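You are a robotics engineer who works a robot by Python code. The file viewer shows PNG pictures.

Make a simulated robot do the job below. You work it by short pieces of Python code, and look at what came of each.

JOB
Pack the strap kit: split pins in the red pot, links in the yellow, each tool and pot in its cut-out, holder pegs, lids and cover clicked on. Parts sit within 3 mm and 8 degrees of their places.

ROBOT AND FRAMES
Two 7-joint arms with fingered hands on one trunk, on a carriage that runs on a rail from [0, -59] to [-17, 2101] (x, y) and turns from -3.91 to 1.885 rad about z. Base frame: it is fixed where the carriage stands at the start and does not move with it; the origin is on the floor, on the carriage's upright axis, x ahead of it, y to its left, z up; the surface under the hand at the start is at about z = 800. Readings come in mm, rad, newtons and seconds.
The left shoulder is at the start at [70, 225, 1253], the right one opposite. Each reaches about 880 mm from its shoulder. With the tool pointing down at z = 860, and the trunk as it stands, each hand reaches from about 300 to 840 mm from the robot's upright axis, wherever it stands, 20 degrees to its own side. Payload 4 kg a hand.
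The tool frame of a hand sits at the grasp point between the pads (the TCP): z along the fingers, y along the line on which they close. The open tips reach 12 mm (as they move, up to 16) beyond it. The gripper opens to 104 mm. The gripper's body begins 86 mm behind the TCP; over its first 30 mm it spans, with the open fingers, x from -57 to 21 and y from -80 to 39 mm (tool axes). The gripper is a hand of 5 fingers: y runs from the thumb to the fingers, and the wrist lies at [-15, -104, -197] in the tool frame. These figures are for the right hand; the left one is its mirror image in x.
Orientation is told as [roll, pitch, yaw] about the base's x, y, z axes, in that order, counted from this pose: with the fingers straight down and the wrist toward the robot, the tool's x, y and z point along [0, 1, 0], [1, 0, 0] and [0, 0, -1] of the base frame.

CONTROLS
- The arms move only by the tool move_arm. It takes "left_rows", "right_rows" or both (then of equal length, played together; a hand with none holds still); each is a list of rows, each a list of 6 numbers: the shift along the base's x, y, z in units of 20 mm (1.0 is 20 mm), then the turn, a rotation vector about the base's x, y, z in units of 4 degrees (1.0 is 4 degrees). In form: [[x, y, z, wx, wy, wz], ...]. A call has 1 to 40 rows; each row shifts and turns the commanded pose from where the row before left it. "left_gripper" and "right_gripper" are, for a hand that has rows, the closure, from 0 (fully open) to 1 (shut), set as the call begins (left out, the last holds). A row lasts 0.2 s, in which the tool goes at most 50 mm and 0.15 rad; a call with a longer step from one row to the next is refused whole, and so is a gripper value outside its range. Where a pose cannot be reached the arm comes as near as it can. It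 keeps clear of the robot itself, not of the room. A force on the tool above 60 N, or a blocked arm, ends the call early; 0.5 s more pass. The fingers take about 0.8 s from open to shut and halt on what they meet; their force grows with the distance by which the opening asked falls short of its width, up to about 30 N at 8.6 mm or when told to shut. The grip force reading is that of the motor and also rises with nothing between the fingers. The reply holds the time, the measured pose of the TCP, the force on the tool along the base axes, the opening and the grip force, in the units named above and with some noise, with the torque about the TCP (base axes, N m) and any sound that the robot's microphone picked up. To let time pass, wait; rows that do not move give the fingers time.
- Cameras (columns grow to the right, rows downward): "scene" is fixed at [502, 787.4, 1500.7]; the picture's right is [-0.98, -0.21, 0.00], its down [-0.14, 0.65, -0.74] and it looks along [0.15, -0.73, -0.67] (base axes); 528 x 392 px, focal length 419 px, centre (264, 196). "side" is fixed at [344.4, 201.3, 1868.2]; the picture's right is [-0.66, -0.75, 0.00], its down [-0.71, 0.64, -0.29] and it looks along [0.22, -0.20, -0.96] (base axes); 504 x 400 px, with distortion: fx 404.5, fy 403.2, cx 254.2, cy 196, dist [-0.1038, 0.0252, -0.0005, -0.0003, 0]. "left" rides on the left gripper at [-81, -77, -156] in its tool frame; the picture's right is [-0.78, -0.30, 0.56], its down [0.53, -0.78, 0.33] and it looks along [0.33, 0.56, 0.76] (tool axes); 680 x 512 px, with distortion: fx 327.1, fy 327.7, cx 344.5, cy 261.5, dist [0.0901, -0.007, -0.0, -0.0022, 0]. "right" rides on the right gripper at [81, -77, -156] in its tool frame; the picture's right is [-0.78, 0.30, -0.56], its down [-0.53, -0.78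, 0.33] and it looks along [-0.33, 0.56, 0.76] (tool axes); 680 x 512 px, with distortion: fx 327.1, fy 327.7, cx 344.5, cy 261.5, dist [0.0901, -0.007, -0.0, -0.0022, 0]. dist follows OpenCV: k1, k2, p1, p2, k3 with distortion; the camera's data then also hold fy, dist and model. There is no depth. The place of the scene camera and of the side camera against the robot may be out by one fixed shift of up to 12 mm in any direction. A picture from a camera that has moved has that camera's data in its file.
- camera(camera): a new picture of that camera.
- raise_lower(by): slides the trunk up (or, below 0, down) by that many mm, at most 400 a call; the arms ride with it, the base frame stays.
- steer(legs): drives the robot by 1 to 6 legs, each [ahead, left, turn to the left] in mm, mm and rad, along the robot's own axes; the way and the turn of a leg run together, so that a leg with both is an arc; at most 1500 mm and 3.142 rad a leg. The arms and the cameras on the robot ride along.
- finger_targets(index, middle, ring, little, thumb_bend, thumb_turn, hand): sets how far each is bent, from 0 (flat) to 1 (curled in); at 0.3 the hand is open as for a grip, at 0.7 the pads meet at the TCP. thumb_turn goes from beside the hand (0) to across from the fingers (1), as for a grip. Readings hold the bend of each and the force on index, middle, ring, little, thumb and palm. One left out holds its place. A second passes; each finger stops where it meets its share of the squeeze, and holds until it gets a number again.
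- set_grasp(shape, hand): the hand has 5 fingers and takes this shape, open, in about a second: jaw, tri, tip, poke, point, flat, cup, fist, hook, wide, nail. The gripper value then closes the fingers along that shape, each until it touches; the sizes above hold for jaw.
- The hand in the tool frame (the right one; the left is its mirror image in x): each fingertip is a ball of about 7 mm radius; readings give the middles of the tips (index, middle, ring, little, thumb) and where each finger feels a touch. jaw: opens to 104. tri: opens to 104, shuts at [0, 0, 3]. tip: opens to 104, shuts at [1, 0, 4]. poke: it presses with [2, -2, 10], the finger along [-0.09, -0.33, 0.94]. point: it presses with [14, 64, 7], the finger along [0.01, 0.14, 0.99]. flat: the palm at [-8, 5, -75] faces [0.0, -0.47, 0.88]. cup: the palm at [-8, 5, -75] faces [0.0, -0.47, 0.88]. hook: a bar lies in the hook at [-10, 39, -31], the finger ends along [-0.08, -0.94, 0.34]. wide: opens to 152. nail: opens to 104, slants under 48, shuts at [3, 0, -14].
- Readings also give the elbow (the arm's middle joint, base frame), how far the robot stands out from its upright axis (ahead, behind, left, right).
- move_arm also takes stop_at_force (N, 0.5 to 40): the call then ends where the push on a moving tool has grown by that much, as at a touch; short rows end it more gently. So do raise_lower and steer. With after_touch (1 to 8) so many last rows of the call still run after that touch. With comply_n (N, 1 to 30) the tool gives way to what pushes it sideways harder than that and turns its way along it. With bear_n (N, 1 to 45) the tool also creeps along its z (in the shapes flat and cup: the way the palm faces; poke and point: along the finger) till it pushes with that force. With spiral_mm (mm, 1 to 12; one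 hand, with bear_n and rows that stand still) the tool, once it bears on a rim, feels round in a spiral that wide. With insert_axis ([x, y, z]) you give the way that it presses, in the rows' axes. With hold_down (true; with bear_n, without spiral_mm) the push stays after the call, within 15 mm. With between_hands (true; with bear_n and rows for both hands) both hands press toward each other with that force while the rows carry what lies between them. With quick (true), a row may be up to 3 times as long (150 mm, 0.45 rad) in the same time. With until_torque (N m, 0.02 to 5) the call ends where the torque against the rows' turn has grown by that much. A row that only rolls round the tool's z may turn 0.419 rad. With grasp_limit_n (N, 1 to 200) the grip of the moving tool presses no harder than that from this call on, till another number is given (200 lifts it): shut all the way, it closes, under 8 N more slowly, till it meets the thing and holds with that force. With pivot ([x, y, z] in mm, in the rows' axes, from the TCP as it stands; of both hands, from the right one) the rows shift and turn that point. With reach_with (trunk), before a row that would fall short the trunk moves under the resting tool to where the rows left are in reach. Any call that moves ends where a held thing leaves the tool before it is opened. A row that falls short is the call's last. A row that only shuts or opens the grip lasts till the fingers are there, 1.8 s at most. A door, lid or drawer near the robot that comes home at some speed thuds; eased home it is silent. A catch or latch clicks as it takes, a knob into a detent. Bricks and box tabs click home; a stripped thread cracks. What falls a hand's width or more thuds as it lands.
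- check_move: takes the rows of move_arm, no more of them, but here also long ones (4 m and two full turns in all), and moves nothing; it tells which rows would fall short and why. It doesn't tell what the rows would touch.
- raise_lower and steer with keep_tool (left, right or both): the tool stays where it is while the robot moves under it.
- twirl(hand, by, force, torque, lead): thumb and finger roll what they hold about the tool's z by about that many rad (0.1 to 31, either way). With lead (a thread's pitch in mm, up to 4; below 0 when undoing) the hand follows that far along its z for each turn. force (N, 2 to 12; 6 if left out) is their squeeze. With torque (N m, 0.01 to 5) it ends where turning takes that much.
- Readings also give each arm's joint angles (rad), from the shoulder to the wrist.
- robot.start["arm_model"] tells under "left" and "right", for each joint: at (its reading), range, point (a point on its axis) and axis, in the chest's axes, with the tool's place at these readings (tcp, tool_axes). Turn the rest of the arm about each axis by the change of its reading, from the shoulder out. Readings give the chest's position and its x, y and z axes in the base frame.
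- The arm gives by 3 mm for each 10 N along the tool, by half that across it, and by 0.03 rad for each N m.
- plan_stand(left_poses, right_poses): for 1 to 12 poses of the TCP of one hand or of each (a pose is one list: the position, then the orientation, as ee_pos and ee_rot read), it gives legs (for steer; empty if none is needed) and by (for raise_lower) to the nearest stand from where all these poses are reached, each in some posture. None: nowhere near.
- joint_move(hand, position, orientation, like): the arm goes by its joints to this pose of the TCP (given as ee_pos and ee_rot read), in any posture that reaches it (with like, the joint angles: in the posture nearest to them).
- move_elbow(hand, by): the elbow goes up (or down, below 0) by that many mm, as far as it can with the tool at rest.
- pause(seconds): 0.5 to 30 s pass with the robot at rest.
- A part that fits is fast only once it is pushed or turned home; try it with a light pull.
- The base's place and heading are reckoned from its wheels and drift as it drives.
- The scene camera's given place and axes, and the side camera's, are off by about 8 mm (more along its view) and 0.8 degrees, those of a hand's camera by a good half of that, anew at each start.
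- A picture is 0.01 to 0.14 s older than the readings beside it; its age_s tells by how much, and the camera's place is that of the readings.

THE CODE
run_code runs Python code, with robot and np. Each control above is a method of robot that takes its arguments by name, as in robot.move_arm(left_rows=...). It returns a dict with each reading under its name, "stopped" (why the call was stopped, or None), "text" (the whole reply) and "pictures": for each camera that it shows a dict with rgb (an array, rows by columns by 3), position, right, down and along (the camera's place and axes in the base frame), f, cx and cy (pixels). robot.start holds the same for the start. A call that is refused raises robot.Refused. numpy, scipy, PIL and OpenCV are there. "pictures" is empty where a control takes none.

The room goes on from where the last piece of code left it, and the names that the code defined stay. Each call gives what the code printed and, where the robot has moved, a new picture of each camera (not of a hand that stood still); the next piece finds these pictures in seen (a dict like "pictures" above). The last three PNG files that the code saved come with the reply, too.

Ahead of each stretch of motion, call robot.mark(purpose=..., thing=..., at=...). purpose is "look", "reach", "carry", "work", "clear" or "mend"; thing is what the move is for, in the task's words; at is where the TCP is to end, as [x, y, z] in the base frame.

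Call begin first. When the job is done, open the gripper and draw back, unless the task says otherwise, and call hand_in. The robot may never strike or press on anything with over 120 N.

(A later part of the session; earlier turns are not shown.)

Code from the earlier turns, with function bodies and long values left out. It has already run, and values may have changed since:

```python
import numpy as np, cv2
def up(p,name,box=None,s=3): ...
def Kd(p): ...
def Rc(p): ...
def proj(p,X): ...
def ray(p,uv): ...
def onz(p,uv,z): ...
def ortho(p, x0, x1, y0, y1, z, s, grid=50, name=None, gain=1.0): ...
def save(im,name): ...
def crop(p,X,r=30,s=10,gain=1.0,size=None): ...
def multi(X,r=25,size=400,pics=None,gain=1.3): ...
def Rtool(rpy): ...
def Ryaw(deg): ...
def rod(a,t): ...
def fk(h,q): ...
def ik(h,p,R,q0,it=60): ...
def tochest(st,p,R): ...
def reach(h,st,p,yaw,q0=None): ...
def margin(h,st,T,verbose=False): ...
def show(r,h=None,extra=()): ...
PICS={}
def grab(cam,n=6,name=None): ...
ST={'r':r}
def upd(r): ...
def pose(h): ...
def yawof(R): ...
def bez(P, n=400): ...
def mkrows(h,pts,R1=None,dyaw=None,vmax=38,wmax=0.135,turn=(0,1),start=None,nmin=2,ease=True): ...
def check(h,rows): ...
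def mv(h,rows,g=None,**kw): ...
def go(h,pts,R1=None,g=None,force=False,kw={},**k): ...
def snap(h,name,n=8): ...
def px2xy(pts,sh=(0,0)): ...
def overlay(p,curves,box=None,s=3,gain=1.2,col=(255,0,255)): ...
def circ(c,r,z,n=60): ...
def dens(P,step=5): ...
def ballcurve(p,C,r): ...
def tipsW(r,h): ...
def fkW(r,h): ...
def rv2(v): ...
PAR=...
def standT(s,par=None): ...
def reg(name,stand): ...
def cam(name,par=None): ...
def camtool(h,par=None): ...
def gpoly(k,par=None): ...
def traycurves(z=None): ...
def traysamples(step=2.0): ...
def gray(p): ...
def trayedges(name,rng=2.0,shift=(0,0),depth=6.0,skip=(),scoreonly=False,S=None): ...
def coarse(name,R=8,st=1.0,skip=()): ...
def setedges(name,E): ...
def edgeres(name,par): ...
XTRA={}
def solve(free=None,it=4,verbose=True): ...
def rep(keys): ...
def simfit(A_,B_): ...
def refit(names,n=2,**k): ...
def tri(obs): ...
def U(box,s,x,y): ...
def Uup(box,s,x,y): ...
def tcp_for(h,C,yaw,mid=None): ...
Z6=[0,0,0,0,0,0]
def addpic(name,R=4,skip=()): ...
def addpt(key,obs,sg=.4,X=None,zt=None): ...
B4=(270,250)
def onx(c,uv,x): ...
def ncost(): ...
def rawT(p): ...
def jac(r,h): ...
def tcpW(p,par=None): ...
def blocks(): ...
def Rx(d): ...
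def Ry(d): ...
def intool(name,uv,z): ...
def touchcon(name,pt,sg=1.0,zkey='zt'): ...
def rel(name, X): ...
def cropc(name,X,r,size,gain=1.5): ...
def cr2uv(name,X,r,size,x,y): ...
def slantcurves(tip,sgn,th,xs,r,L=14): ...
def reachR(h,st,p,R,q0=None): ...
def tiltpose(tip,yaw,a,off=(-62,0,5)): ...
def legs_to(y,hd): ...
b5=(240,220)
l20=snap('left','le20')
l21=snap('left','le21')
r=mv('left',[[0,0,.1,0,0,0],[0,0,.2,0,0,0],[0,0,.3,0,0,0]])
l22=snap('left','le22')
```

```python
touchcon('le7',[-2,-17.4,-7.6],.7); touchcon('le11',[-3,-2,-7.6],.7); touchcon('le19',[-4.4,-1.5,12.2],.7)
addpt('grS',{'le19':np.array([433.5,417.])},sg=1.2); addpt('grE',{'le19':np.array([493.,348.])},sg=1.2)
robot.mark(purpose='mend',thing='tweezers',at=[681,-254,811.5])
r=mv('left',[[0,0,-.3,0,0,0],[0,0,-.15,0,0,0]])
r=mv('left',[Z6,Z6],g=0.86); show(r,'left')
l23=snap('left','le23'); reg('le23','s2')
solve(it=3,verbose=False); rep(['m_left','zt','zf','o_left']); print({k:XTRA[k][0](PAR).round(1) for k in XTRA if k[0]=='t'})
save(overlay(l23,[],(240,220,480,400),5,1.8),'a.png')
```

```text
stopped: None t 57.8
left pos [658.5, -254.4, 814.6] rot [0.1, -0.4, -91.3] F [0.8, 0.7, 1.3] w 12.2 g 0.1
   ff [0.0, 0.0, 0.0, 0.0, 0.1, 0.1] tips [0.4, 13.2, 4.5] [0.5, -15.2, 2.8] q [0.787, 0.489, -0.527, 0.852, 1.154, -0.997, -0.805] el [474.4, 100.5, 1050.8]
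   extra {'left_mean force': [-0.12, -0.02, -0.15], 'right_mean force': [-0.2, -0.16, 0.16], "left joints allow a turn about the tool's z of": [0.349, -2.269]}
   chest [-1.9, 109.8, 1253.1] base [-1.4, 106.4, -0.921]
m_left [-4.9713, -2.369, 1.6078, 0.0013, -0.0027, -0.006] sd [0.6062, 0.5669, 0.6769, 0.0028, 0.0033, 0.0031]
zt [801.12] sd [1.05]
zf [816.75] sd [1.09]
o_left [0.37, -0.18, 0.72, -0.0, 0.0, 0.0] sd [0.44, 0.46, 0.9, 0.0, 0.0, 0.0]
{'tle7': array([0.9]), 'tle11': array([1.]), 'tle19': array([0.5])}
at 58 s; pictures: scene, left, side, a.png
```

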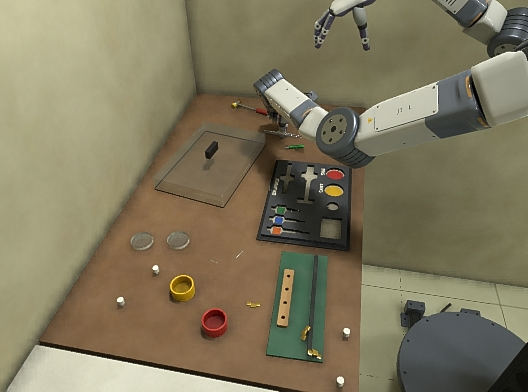

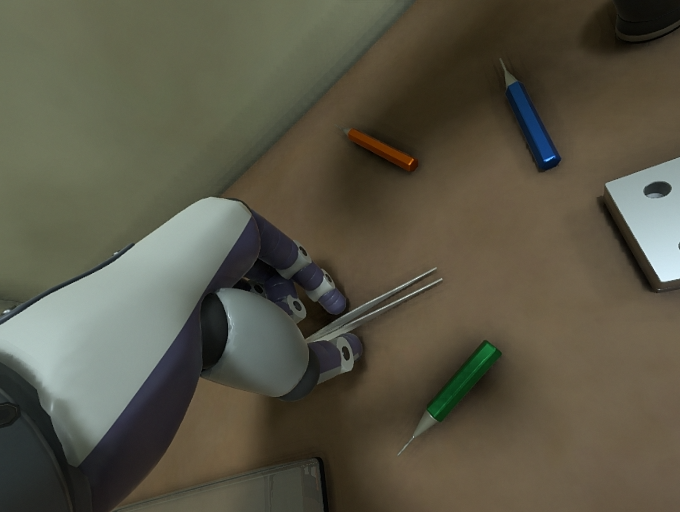

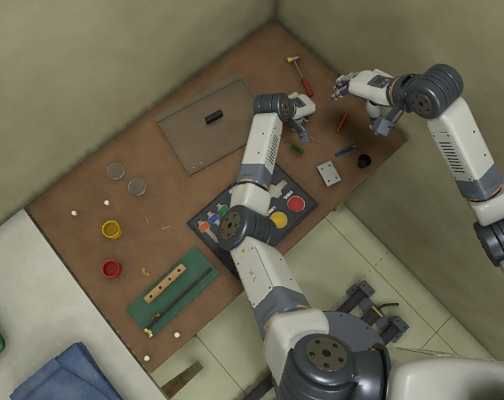

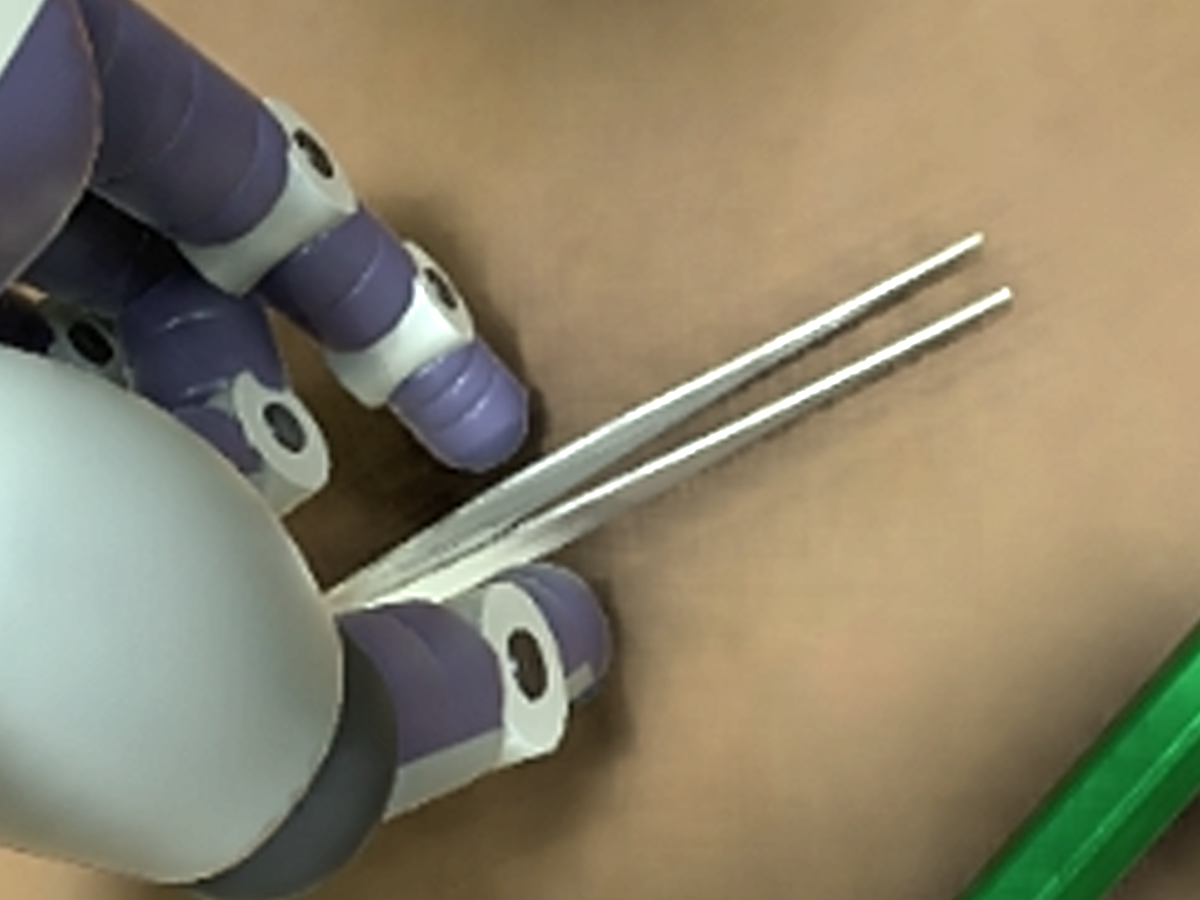

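```python
ct=camtool('left')
def onzt(uv,z,h='left'): return onz(camtool(h),uv,z)
tp=onzt([U(b5,5,1010,293),U(b5,5,980,238)],12.2+2.5-5.5); print(tp, onzt(U(b5,5,520,528),12.2+2.5-9.7))
p0,Rs=pose('left'); Tm=tp.mean(0)
tg=p0+Rs@np.array([Tm[0]+82+.5,-0.2,0]); tg[2]=812.6; print(tg)
r=go('left',[tg],Ryaw(yawof(Rs)),vmax=10)
r=mv('left',[Z6]*4,bear_n=4); show(r,'left')
r=mv('left',[Z6]*4,g=0.975,bear_n=3,grasp_limit_n=4); show(r,'left')
robot.mark(purpose='carry',thing='tweezers',at=[680,-254,830])
r=mv('left',[[0,0,.1,0,0,0],[0,0,.3,0,0,0],[0,0,.4,0,0,0]]); show(r,'left')
l24=snap('left','le24'); reg('le24','s2')
save(overlay(l24,[],(270,200,510,380),5,1.8),'a.png')
```

```text
[[-63.36153657  -5.92575492   9.2       ]
 [-63.48462611   1.28875661   9.2       ]] [-1.49594422 -2.40634595  5.        ]
[ 677.57639154 -254.64240572  812.6       ]
stopped: None t 60.9
left pos [679.8, -255.1, 813.4] rot [0.0, -0.1, -91.4] F [-0.5, -0.1, 3.9] w 14.5 g 0.1
   ff [3.0, 0.0, 0.1, 0.0, 1.5, 0.1] tips [0.0, 14.3, 4.2] [0.5, -15.2, 2.8] q [0.859, 0.456, -0.517, 0.689, 1.182, -0.997, -0.915] el [482.6, 80.3, 1063.4]
   extra {'left_mean force': [-0.57, -0.24, 3.64], 'left_touch': [[-2.8, 16.6, 11.6], None, None, None, [-4.4, -18.4, 11.6]], 'right_mean force': [0.06, 0.01, -0.34], "left joints allow a turn about the tool's z of": [0.175, -2.094]}
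   chest [-2.2, 110.3, 1253.2] base [-1.4, 106.4, -0.921]
stopped: None t 62.1
left pos [679.6, -254.8, 813.1] rot [0.0, -0.1, -91.4] F [0.8, -1.2, 2.0] w 5.6 g 4.3
   ff [4.8, 0.1, 0.0, 0.0, 1.8, 0.0] tips [-1.4, 7.9, 3.7] [0.3, -7.2, 2.4] q [0.855, 0.457, -0.517, 0.698, 1.18, -0.997, -0.909] el [478.6, 84.2, 1060.9]
   extra {'left_mean force': [0.4, -1.22, 3.06], 'left_touch': [[-2.9, 7.0, 8.1], None, None, None, [-0.8, -0.8, 2.0]], 'right_mean force': [-0.02, -0.11, 0.13], "left joints allow a turn about the tool's z of": [0.175, -2.094]}
   chest [-1.7, 110.0, 1253.2] base [-1.4, 106.4, -0.921]
stopped: None t 63.8
left pos [679.4, -255.6, 827.0] rot [0.1, 0.1, -91.3] F [0.0, -0.5, -0.2] w 5.5 g 4.5
   ff [2.1, 0.0, 0.0, 0.0, 2.0, 0.0] tips [-0.5, 8.8, 3.1] [0.5, -7.6, 1.9] q [0.857, 0.475, -0.52, 0.749, 1.166, -1.026, -0.866] el [484.2, 86.8, 1066.7]
   extra {'left_touch': [[-0.6, 2.4, 2.9], None, None, None, [-1.3, -0.9, 1.8]], "left joints allow a turn about the tool's z of": [0.175, -2.269]}
   chest [-0.8, 108.8, 1252.8] base [-1.4, 106.4, -0.921]
at 64 s; pictures: scene, left, side, a.png
```

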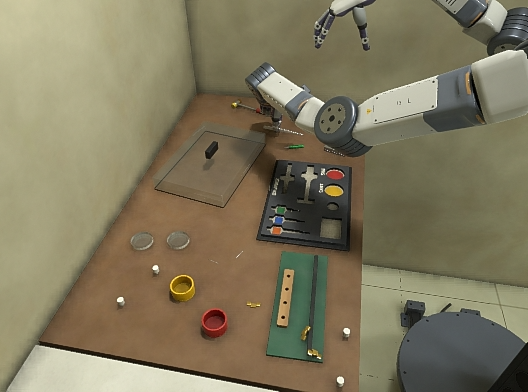

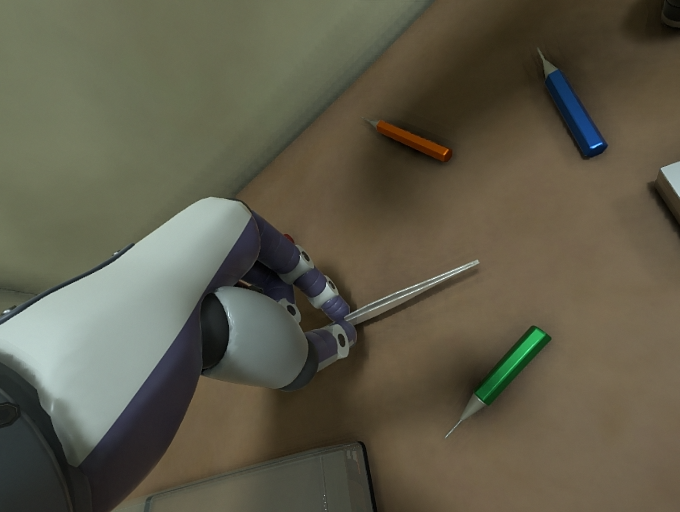

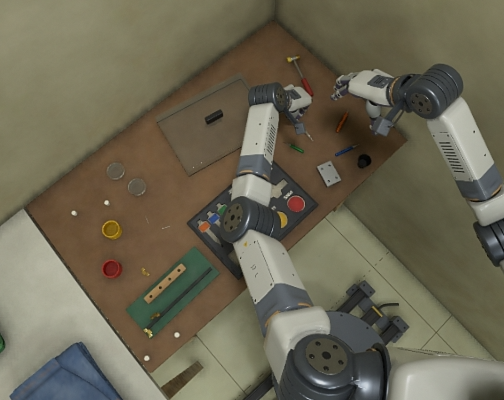

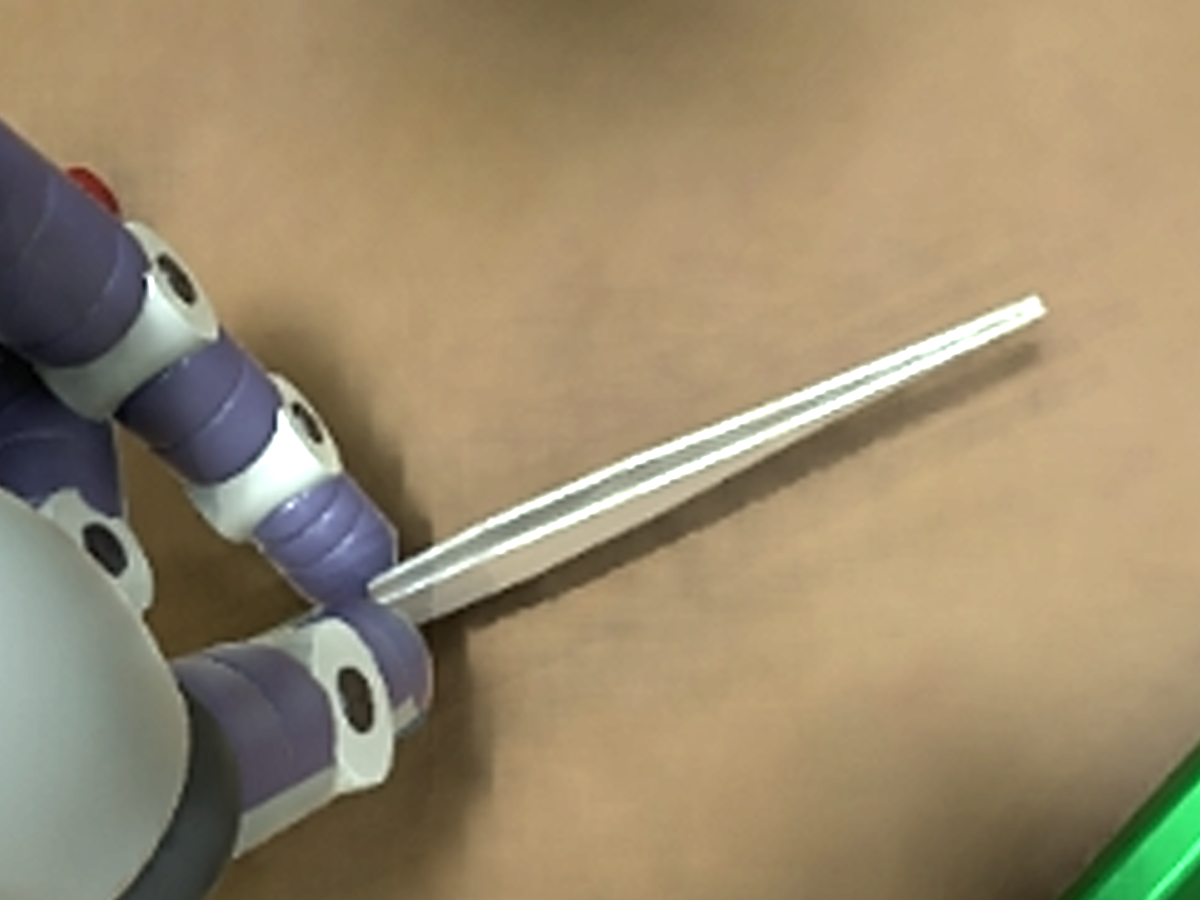

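```python
b6=(270,200)
LEN=83.0
def twtip(uv,piv=(-.5,.5,2.5),L=None):
    L=L or LEN; c=camtool('left'); v=ray(c,uv)[0]; o=c['position']
    best=None
    # distance from the pinch along the tweezers; nearly tangent, so list the ray
    ss=np.linspace(150,260,2201); X=o+ss[:,None]*v
    return X
X=twtip(U(b6,5,1040,305))
for z in (5,8,11,14,17,20,25):
    i=np.argmin(abs(X[:,2]-z)); print(X[i].round(1),np.linalg.norm(X[i]-[-.5,.5,2.5]).round(1))
print('tip flat would be',ct['position'], onzt(U(b6,5,375,595),2.5))
zt=PAR['zt'][0]
P2=onz(cam('le13'),[U(B4,8,866,537),U(B4,8,583,650)],zt+.6); print(P2)
P1=onz(cam('le9'),[U(B4,8,541,443),U(B4,8,628,790)],zt+.6); print(P1)
save(overlay(PICS['le14'],[],(330,200,430,350),7,1.8),'a.png')
ortho(cam('le0'),640,820,290,460,zt+28,6,grid=10,name='b.png',gain=1.3)
```

```text
[-82.9  -9.2   5. ] 83.0
[-82.9  -7.8   8. ] 83.0
[-82.8  -6.5  11. ] 83.1
[-82.8  -5.2  14. ] 83.3
[-82.7  -3.9  17. ] 83.6
[-82.6  -2.5  20. ] 84.0
[-82.5  -0.3  25. ] 85.1
tip flat would be [ -86.17126874  -79.56896873 -154.39224861] [-4.78636151 -0.35557362  2.5       ]
[[717.22936631 253.14500947 801.71966723]
 [742.68536703 246.20855882 801.71966723]]
[[675.17543865 209.65259676 801.71966723]
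 [685.43375805 233.56897484 801.71966723]]
at 64 s; pictures: a.png, b.png
```

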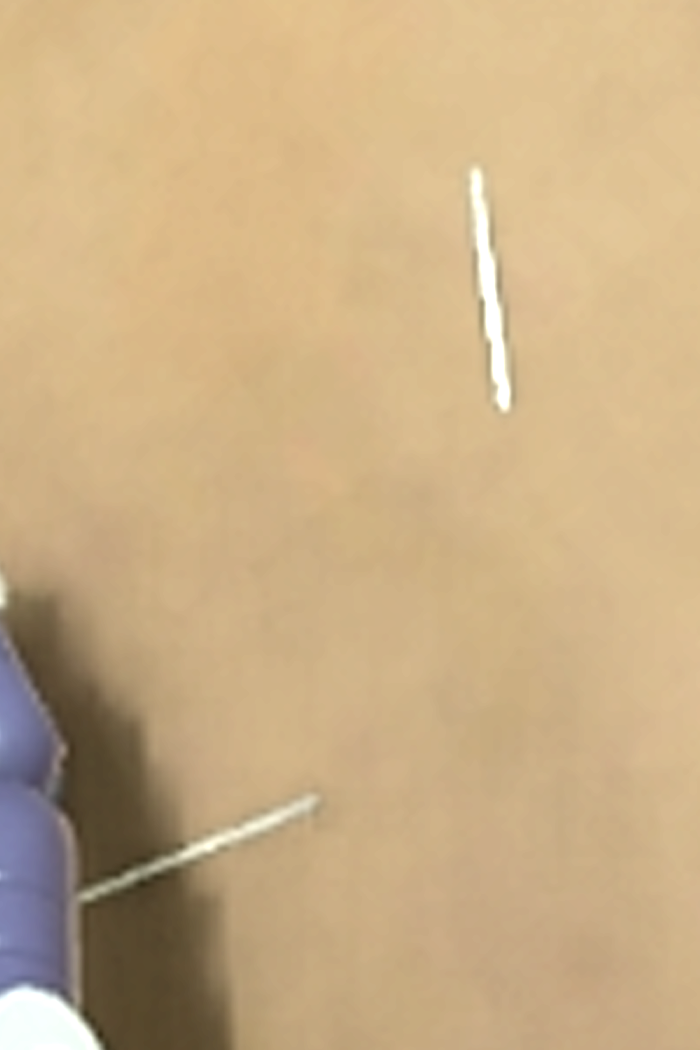

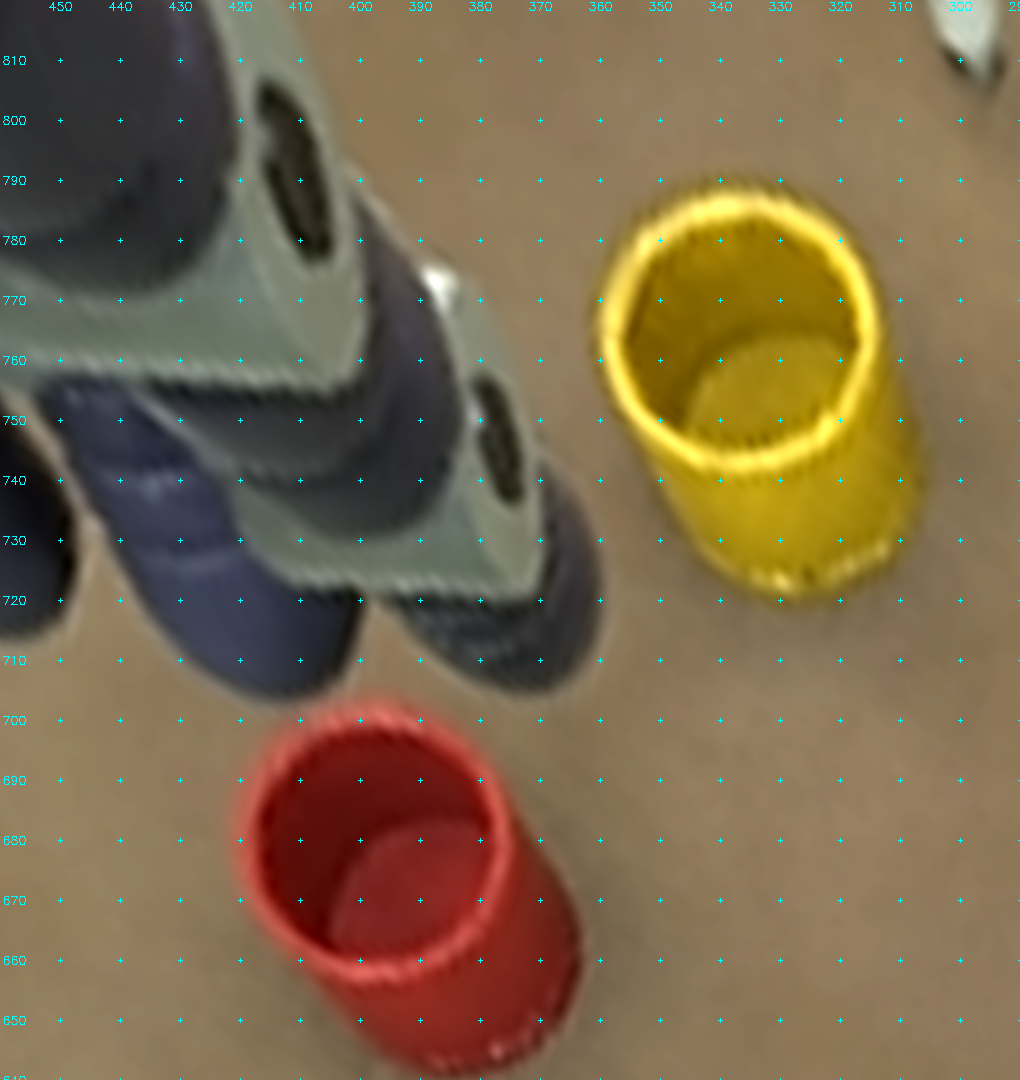

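```python
CUR={'stand':'s2'}
def w2c(h,X,R):
    # world pose of the true tool -> pose to command/read
    r=ST['r']; Rz,ts=standT(CUR['stand']); X1=Rz.T@(np.asarray(X,float)-ts); R1=Rz.T@R
    C=np.array(r['chest axes']).T; c=np.array(r['chest position'])
    q,ep,er,_=ik(h,C.T@(X1-c),C.T@R1,r[h+'_joint angles'])
    n=jac({h+'_joint angles':q,'chest axes':r['chest axes']},h)@PAR['j_'+h]; o=PAR['o_'+h]
    return X1-R1@o[:3]-n[:3],rv2(-n[3:])@R1@rv2(-o[3:])
TIP=np.array([-82.7,-3.5,18.])
Rw=Ryaw(-98)@Ry(35); tipw=P2.mean(0)+[0,0,15]
tg,Rc_=w2c('left',tipw-Rw@TIP,Rw); print(tg)
robot.mark(purpose='reach',thing='split pin',at=(tg-[0,0,15]).round(1).tolist())
r=go('left',[[675,-245,905],[735,120,925],tg+[0,-10,30],tg],Rc_,kw=dict(grasp_limit_n=7),turn=(.15,.9),vmax=32); show(r,'left')
l25=snap('left','le25'); reg('le25','s2'); addpic('le25')
save(overlay(l25,[],(320,200,560,380),5,1.8),'a.png')
```

```text
[782.95402463 238.16580648 876.91247108]
stopped: None t 68.3
left pos [785.1, 238.7, 877.3] rot [34.7, 0.1, -98.0] F [0.1, -0.8, -0.5] w 2.3 g 2.9
   ff [2.7, 0.0, 0.0, 0.0, 2.7, 0.0] tips [-0.9, 7.4, 3.8] [-0.1, -7.5, 1.8] q [-0.548, 0.929, 0.724, 1.316, 1.737, -0.951, -1.885] el [391.3, 428.5, 1080.0]
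   extra {'left_touch': [[-1.6, 1.7, 4.1], None, None, None, [-0.8, -0.3, 4.1]], "left joints allow a turn about the tool's z of": [2.443, -6.283]}
   chest [-0.5, 108.7, 1252.8] base [-1.4, 106.4, -0.921]
le25 coarse [0. 4. 4.] 0
at 68 s; pictures: scene, left, side, a.png
```

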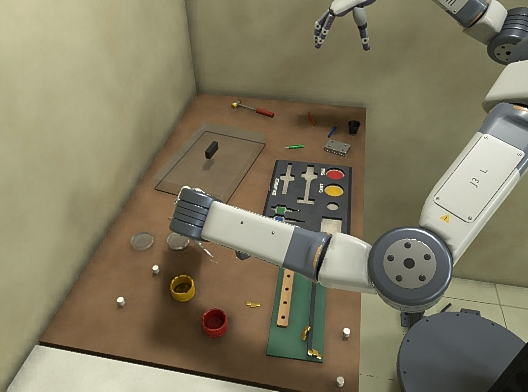

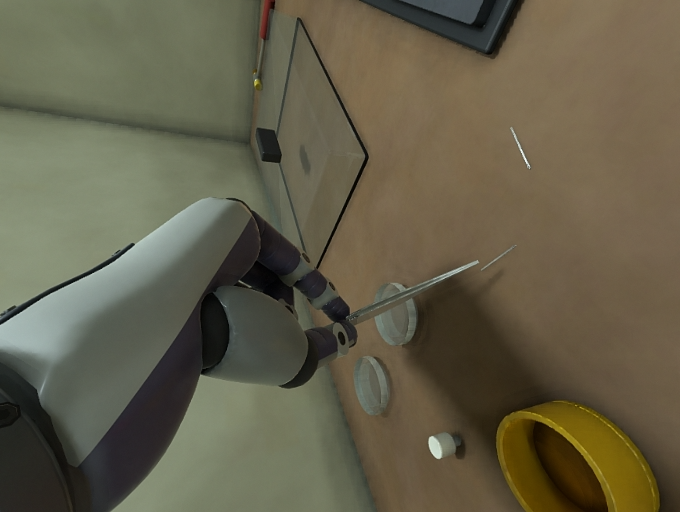

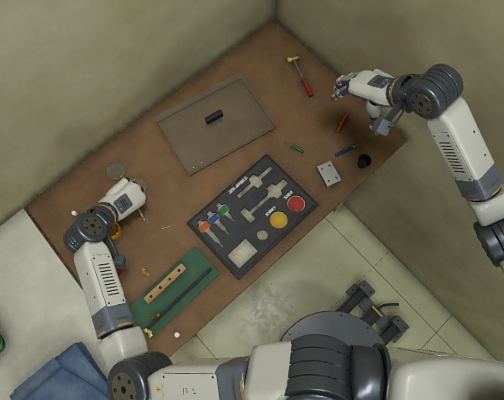

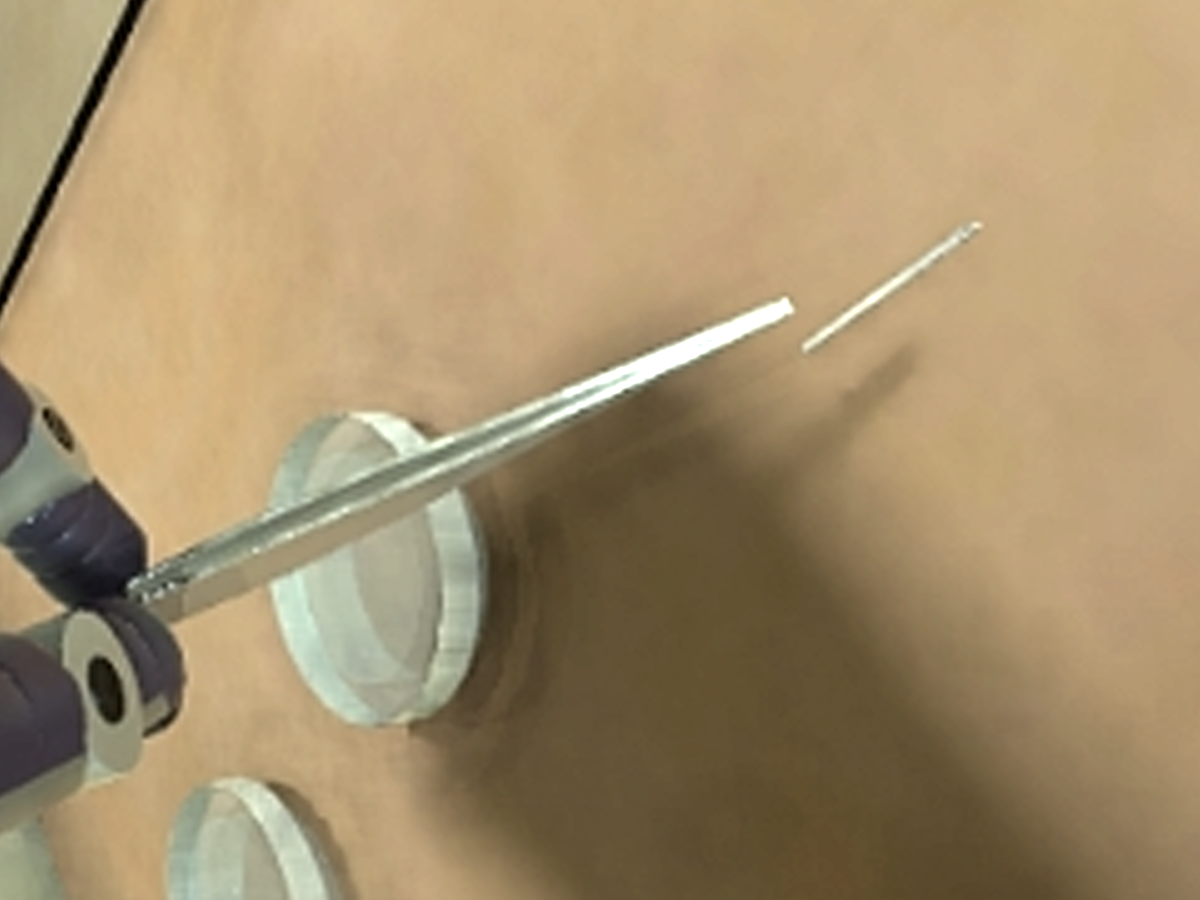

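```python
r=mv('left',[Z6]*3,grasp_limit_n=1.4); show(r,'left')
l26=snap('left','le26'); reg('le26','s2'); grab('scene',12,'sc3'); reg('sc3','s2'); grab('side',12,'si3'); reg('si3','s2')
b7=(380,200)
save(overlay(l26,[],(380,200,560,335),7,1.6),'a.png')
for k in ['sc0','si0']:
    b=coarse(k,12,1.0); E=trayedges(k,shift=np.array(b[1:])); print(k,b,len(E)); setedges(k,E)
solve(free=['m_scene','m_side'],it=3,verbose=False)
for k in ['sc0','si0']: setedges(k,trayedges(k))
solve(free=['m_scene','m_side'],it=3); rep(['m_scene','m_side'])
save(np.hstack([overlay(cam('sc3'),[P2,P1],(185,225,255,280),11,1.3),overlay(cam('si3'),[P2,P1],(115,190,185,245),11,1.5)]),'b.png')
```

```text
stopped: None t 69.5
left pos [785.2, 238.5, 877.5] rot [34.7, 0.2, -98.0] F [0.0, -0.3, -0.2] w 0.6 g 0.6
   ff [0.7, 0.0, 0.1, 0.0, 0.6, 0.0] tips [-1.2, 9.8, 4.6] [0.4, -8.6, 3.8] q [-0.548, 0.929, 0.724, 1.318, 1.735, -0.949, -1.883] el [391.3, 428.5, 1080.0]
   extra {'left_mean force': [-0.03, -0.18, -0.26], 'left_touch': [[-1.5, 2.8, 4.5], None, None, None, [0.2, -2.0, 5.6]], 'right_mean force': [-0.11, 0.27, 0.07], "left joints allow a turn about the tool's z of": [2.443, -6.283]}
   chest [-0.4, 108.7, 1252.8] base [-1.4, 106.4, -0.921]
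sc0 (np.float64(52.33151049062912), np.float64(1.0), np.float64(1.0)) 300
si0 (np.float64(75.55158457574159), np.float64(-1.0), np.float64(-1.0)) 389
{'Esc0': (0.27, 297), 'Esi0': (0.17, 388)}
m_scene [-3.0177, 2.3202, 6.7723, 0.0044, -0.0108, -0.0066] sd [4.8135, 2.1209, 5.6354, 0.0045, 0.0046, 0.003]
m_side [-0.5188, 0.1021, -2.5492, -0.0003, 0.0003, 0.007] sd [7.8844, 8.4385, 3.484, 0.0079, 0.0075, 0.0021]
at 69 s; pictures: scene, side, a.png, b.png
```

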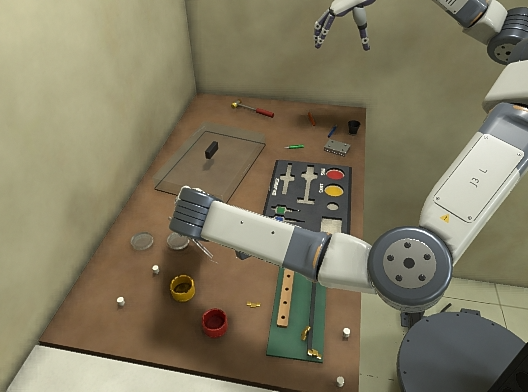

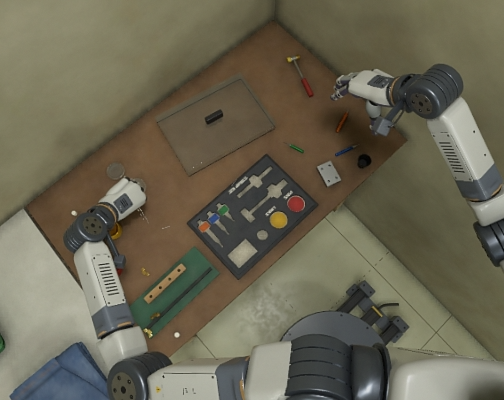

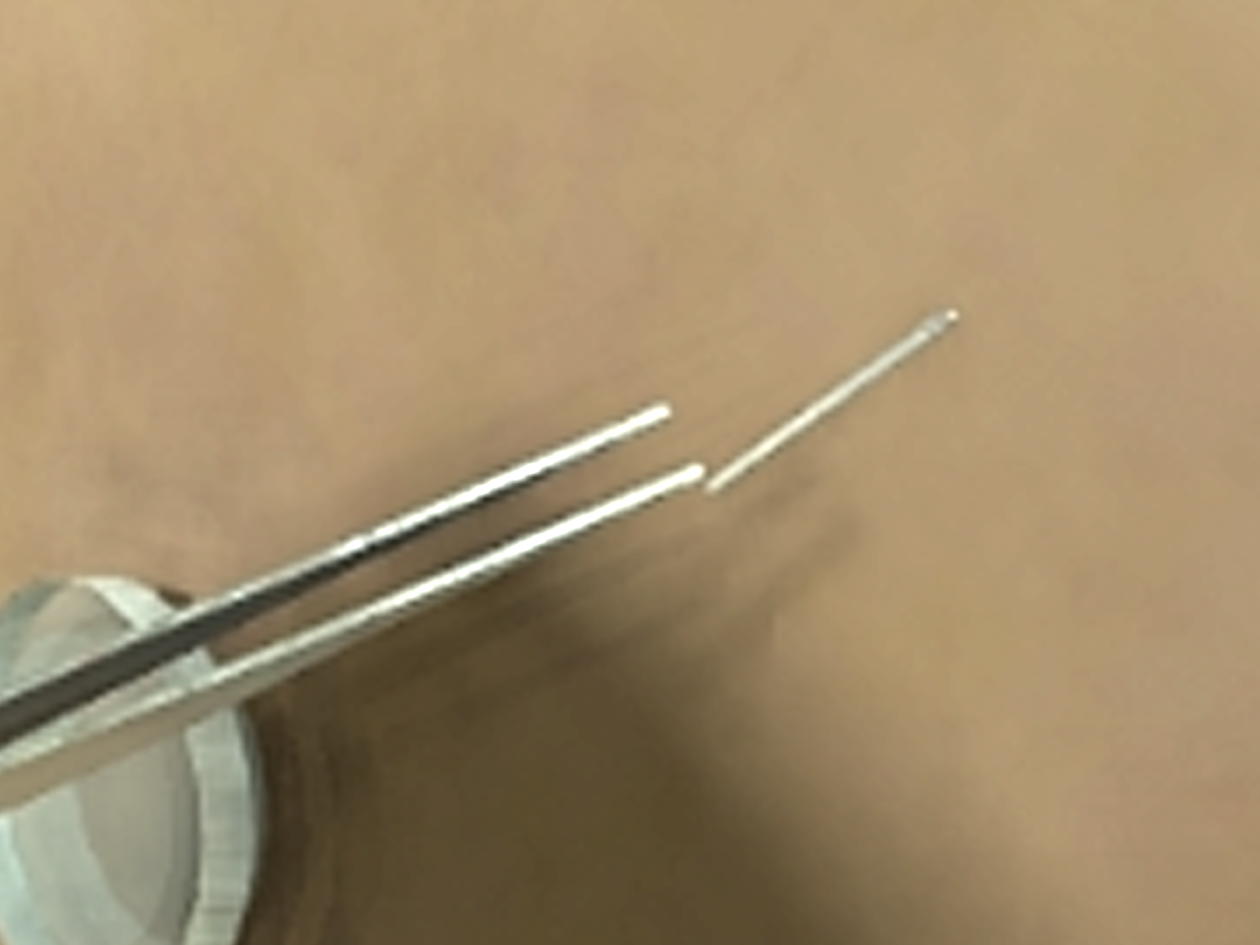

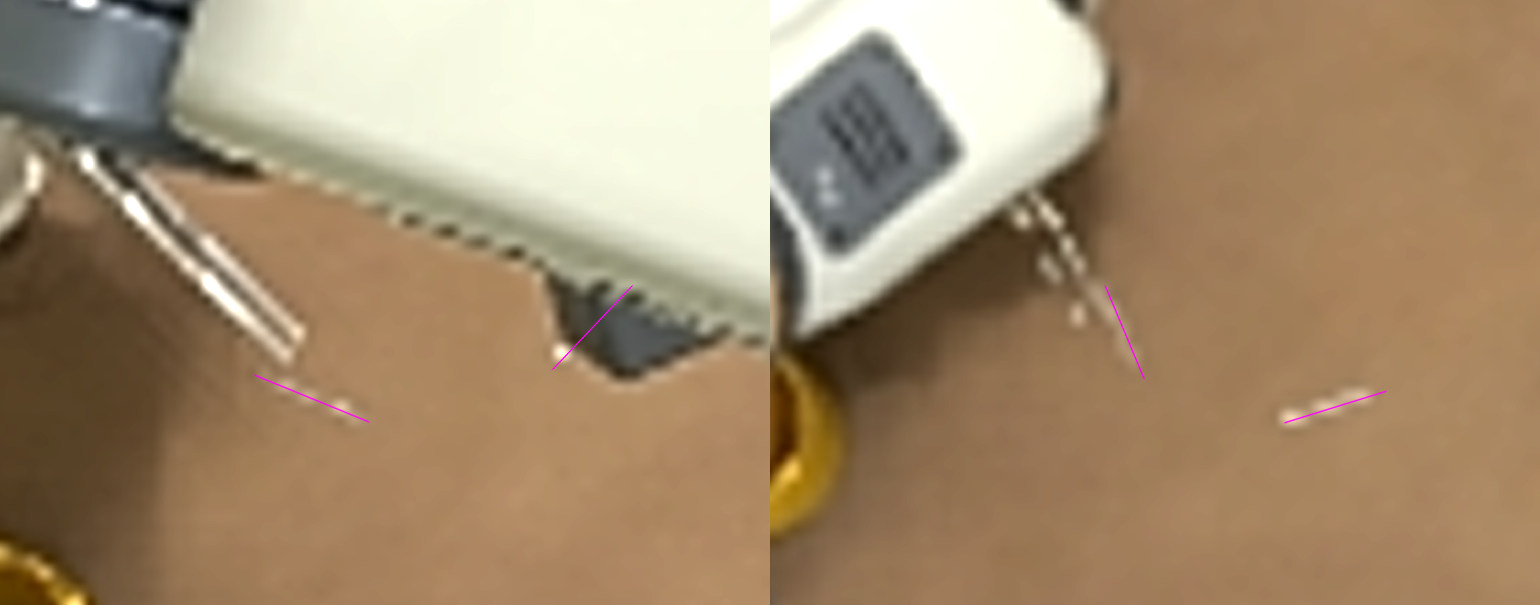

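```python
addpt('P2c',{'le13':U(B4,8,866,537),'le26':U(b7,7,955,314)},zt=.6)
addpt('P2d',{'le13':U(B4,8,583,650),'le26':U(b7,7,708,491)},zt=.6)
addpt('P1e',{'le9':U(B4,8,541,443),'le26':np.array([511.5,127.5])},zt=.6,sg=.7)
addpt('P1f',{'le9':U(B4,8,628,790),'le26':np.array([530.,168.5])},zt=.6,sg=.7)
solve(it=3,verbose=False); rep(['n_le26','zt','p_P2c','p_P2d'])
bs=(185,225)
tA=tri({'le26':U(b7,7,701,470),'sc3':U(bs,11,292,358)}); tB=tri({'le26':U(b7,7,667,410),'sc3':U(bs,11,302,338)}); print(tA,tB)
t,R=tcpW(PICS['le26']); print('tool',R.T@(tA[0]-t),R.T@(tB[0]-t))
print('shadow',onz(cam('le26'),[U(b7,7,855,520),U(b7,7,815,470)],PAR['zt'][0]))
```

```text
n_le26 [-0.6406, 0.5304, -0.4423, 0.0001, 0.0, -0.0002] sd [0.5544, 0.5524, 0.5929, 0.0015, 0.0015, 0.0015]
zt [801.91] sd [0.93]
p_P2c [717.44, 252.96, 802.53] sd [0.5, 0.55, 0.96]
p_P2d [742.75, 246.04, 802.51] sd [0.56, 0.57, 0.96]
(array([730.11479824, 255.45035956, 820.51211502]), [[-0.1, -0.0], [0.1, 0.3]]) (array([730.36134403, 248.7905168 , 818.30121913]), [[-0.1, -0.0], [0.1, 0.4]])
tool [-81.97634713  -8.12512964  15.36287394] [-82.27844072  -1.56181406  17.83956106]
shadow [[735.06702285 256.95206768 801.91399523]
 [734.65311493 251.82691686 801.91399523]]
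at 69 s; pictures: none, as the robot has not moved
```

```python
def shift(h,d,n=None,g=None,**kw):
    d=np.array(d,float); n=n or max(1,int(np.ceil(np.linalg.norm(d)/8)))
    w=np.ones(n); 
    if n>1: w[-1]=.6
    w/=w.sum()
    return mv(h,[list(np.r_[d*x/20,0,0,0]) for x in w],g,**kw)
r=shift('left',[0,-2.6,-14]); show(r,'left')
l27=snap('left','le27'); reg('le27','s2')
save(overlay(l27,[],(440,220,540,295),12,1.6),'a.png')
```

```text
stopped: stopped in row 2 (left hand): the held thing left the tool; the commanded pose is now the measured one t 70.8
left pos [783.3, 234.8, 863.6] rot [34.7, 0.1, -98.0] F [0.2, -0.9, 0.0] w 1.4 g 0.1
   ff [0.0, 0.0, 0.1, 0.1, 0.1, 0.0] tips [-1.1, 9.1, 4.3] [0.1, -10.8, 2.8] q [-0.534, 0.923, 0.682, 1.299, 1.751, -0.92, -1.911] el [390.7, 427.5, 1076.4]
   extra {"left joints allow a turn about the tool's z of": [2.443, -3.142], 'stopped in row 2 (left hand)': 'the held thing left the tool; the commanded pose is now the measured one'}
   chest [-0.3, 108.7, 1253.3] base [-1.4, 106.4, -0.921]
at 71 s; pictures: scene, left, side, a.png
```

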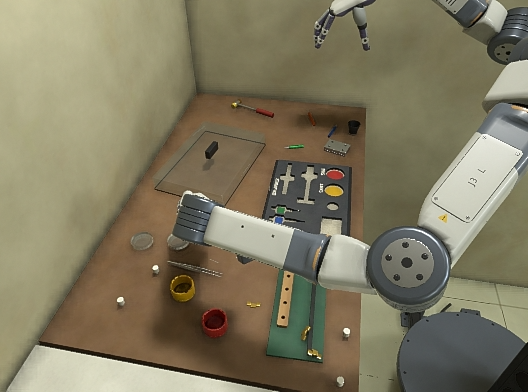

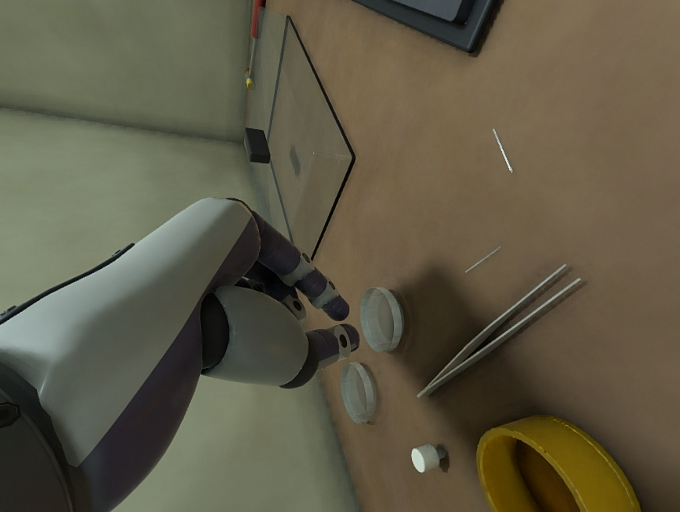

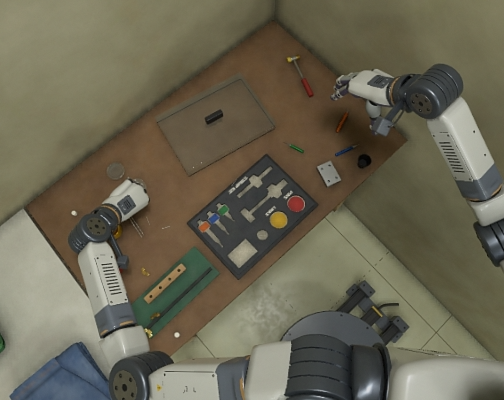

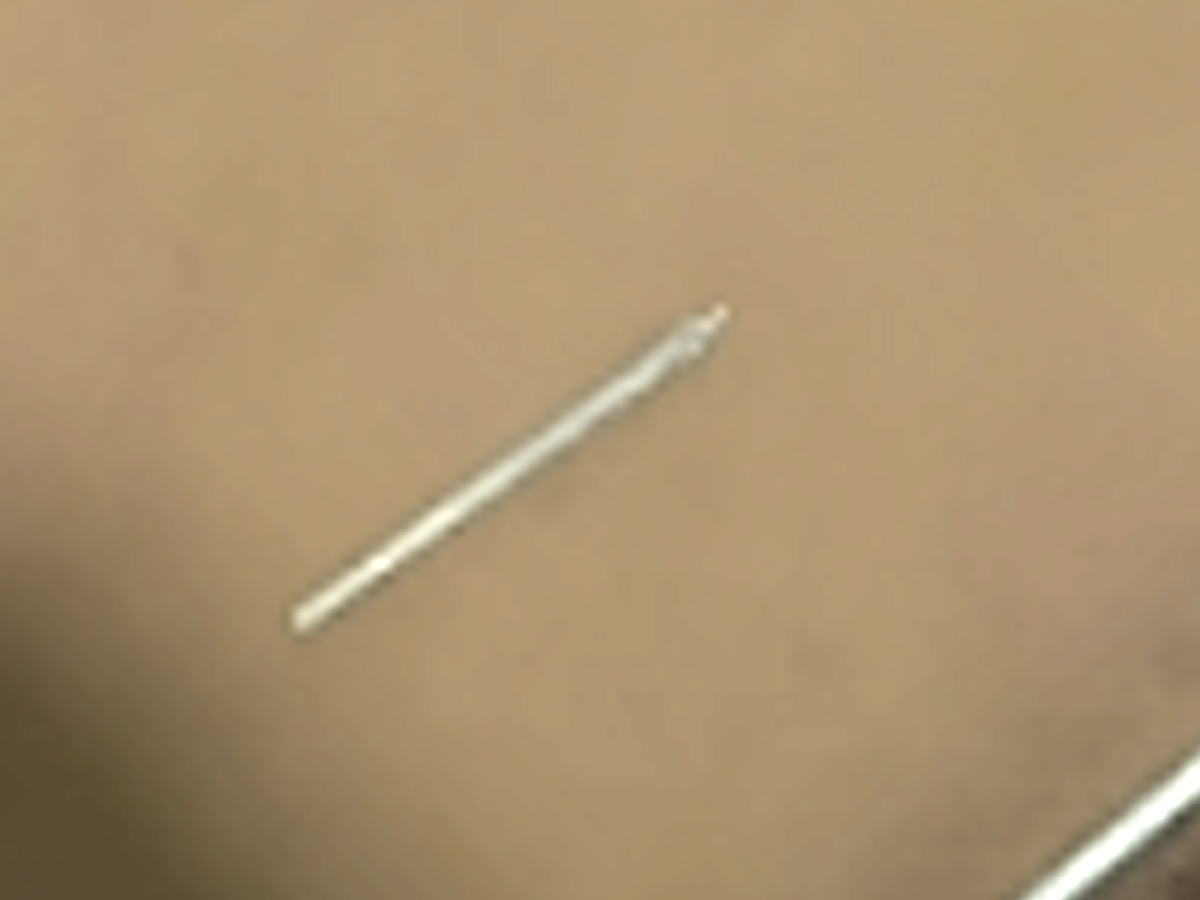

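```python
b8=(440,220)
addpt('P2c',{'le27':U(b8,12,725,311)}); addpt('P2d',{'le27':U(b8,12,297,626)})
addpt('P1e',{'le27':np.array([492.7,129.])},sg=.8); addpt('P1f',{'le27':np.array([512.,172.])},sg=.8)
solve(free=['n_le27'],it=3); rep(['n_le27'])
c=cam('le27'); zt=PAR['zt'][0]
save(overlay(c,[],(400,240,680,512),5,1.8),'a.png')
ortho(c,660,860,180,380,zt+5,6,grid=10,name='b.png',gain=1.5)
```

```text
{'Ple27': (1.43, 8)}
n_le27 [-0.1657, 0.4995, 0.0998, 0.0004, -0.0001, -0.0005] sd [0.2735, 0.4546, 0.4979, 0.0015, 0.0015, 0.0015]
at 71 s; pictures: a.png, b.png
```

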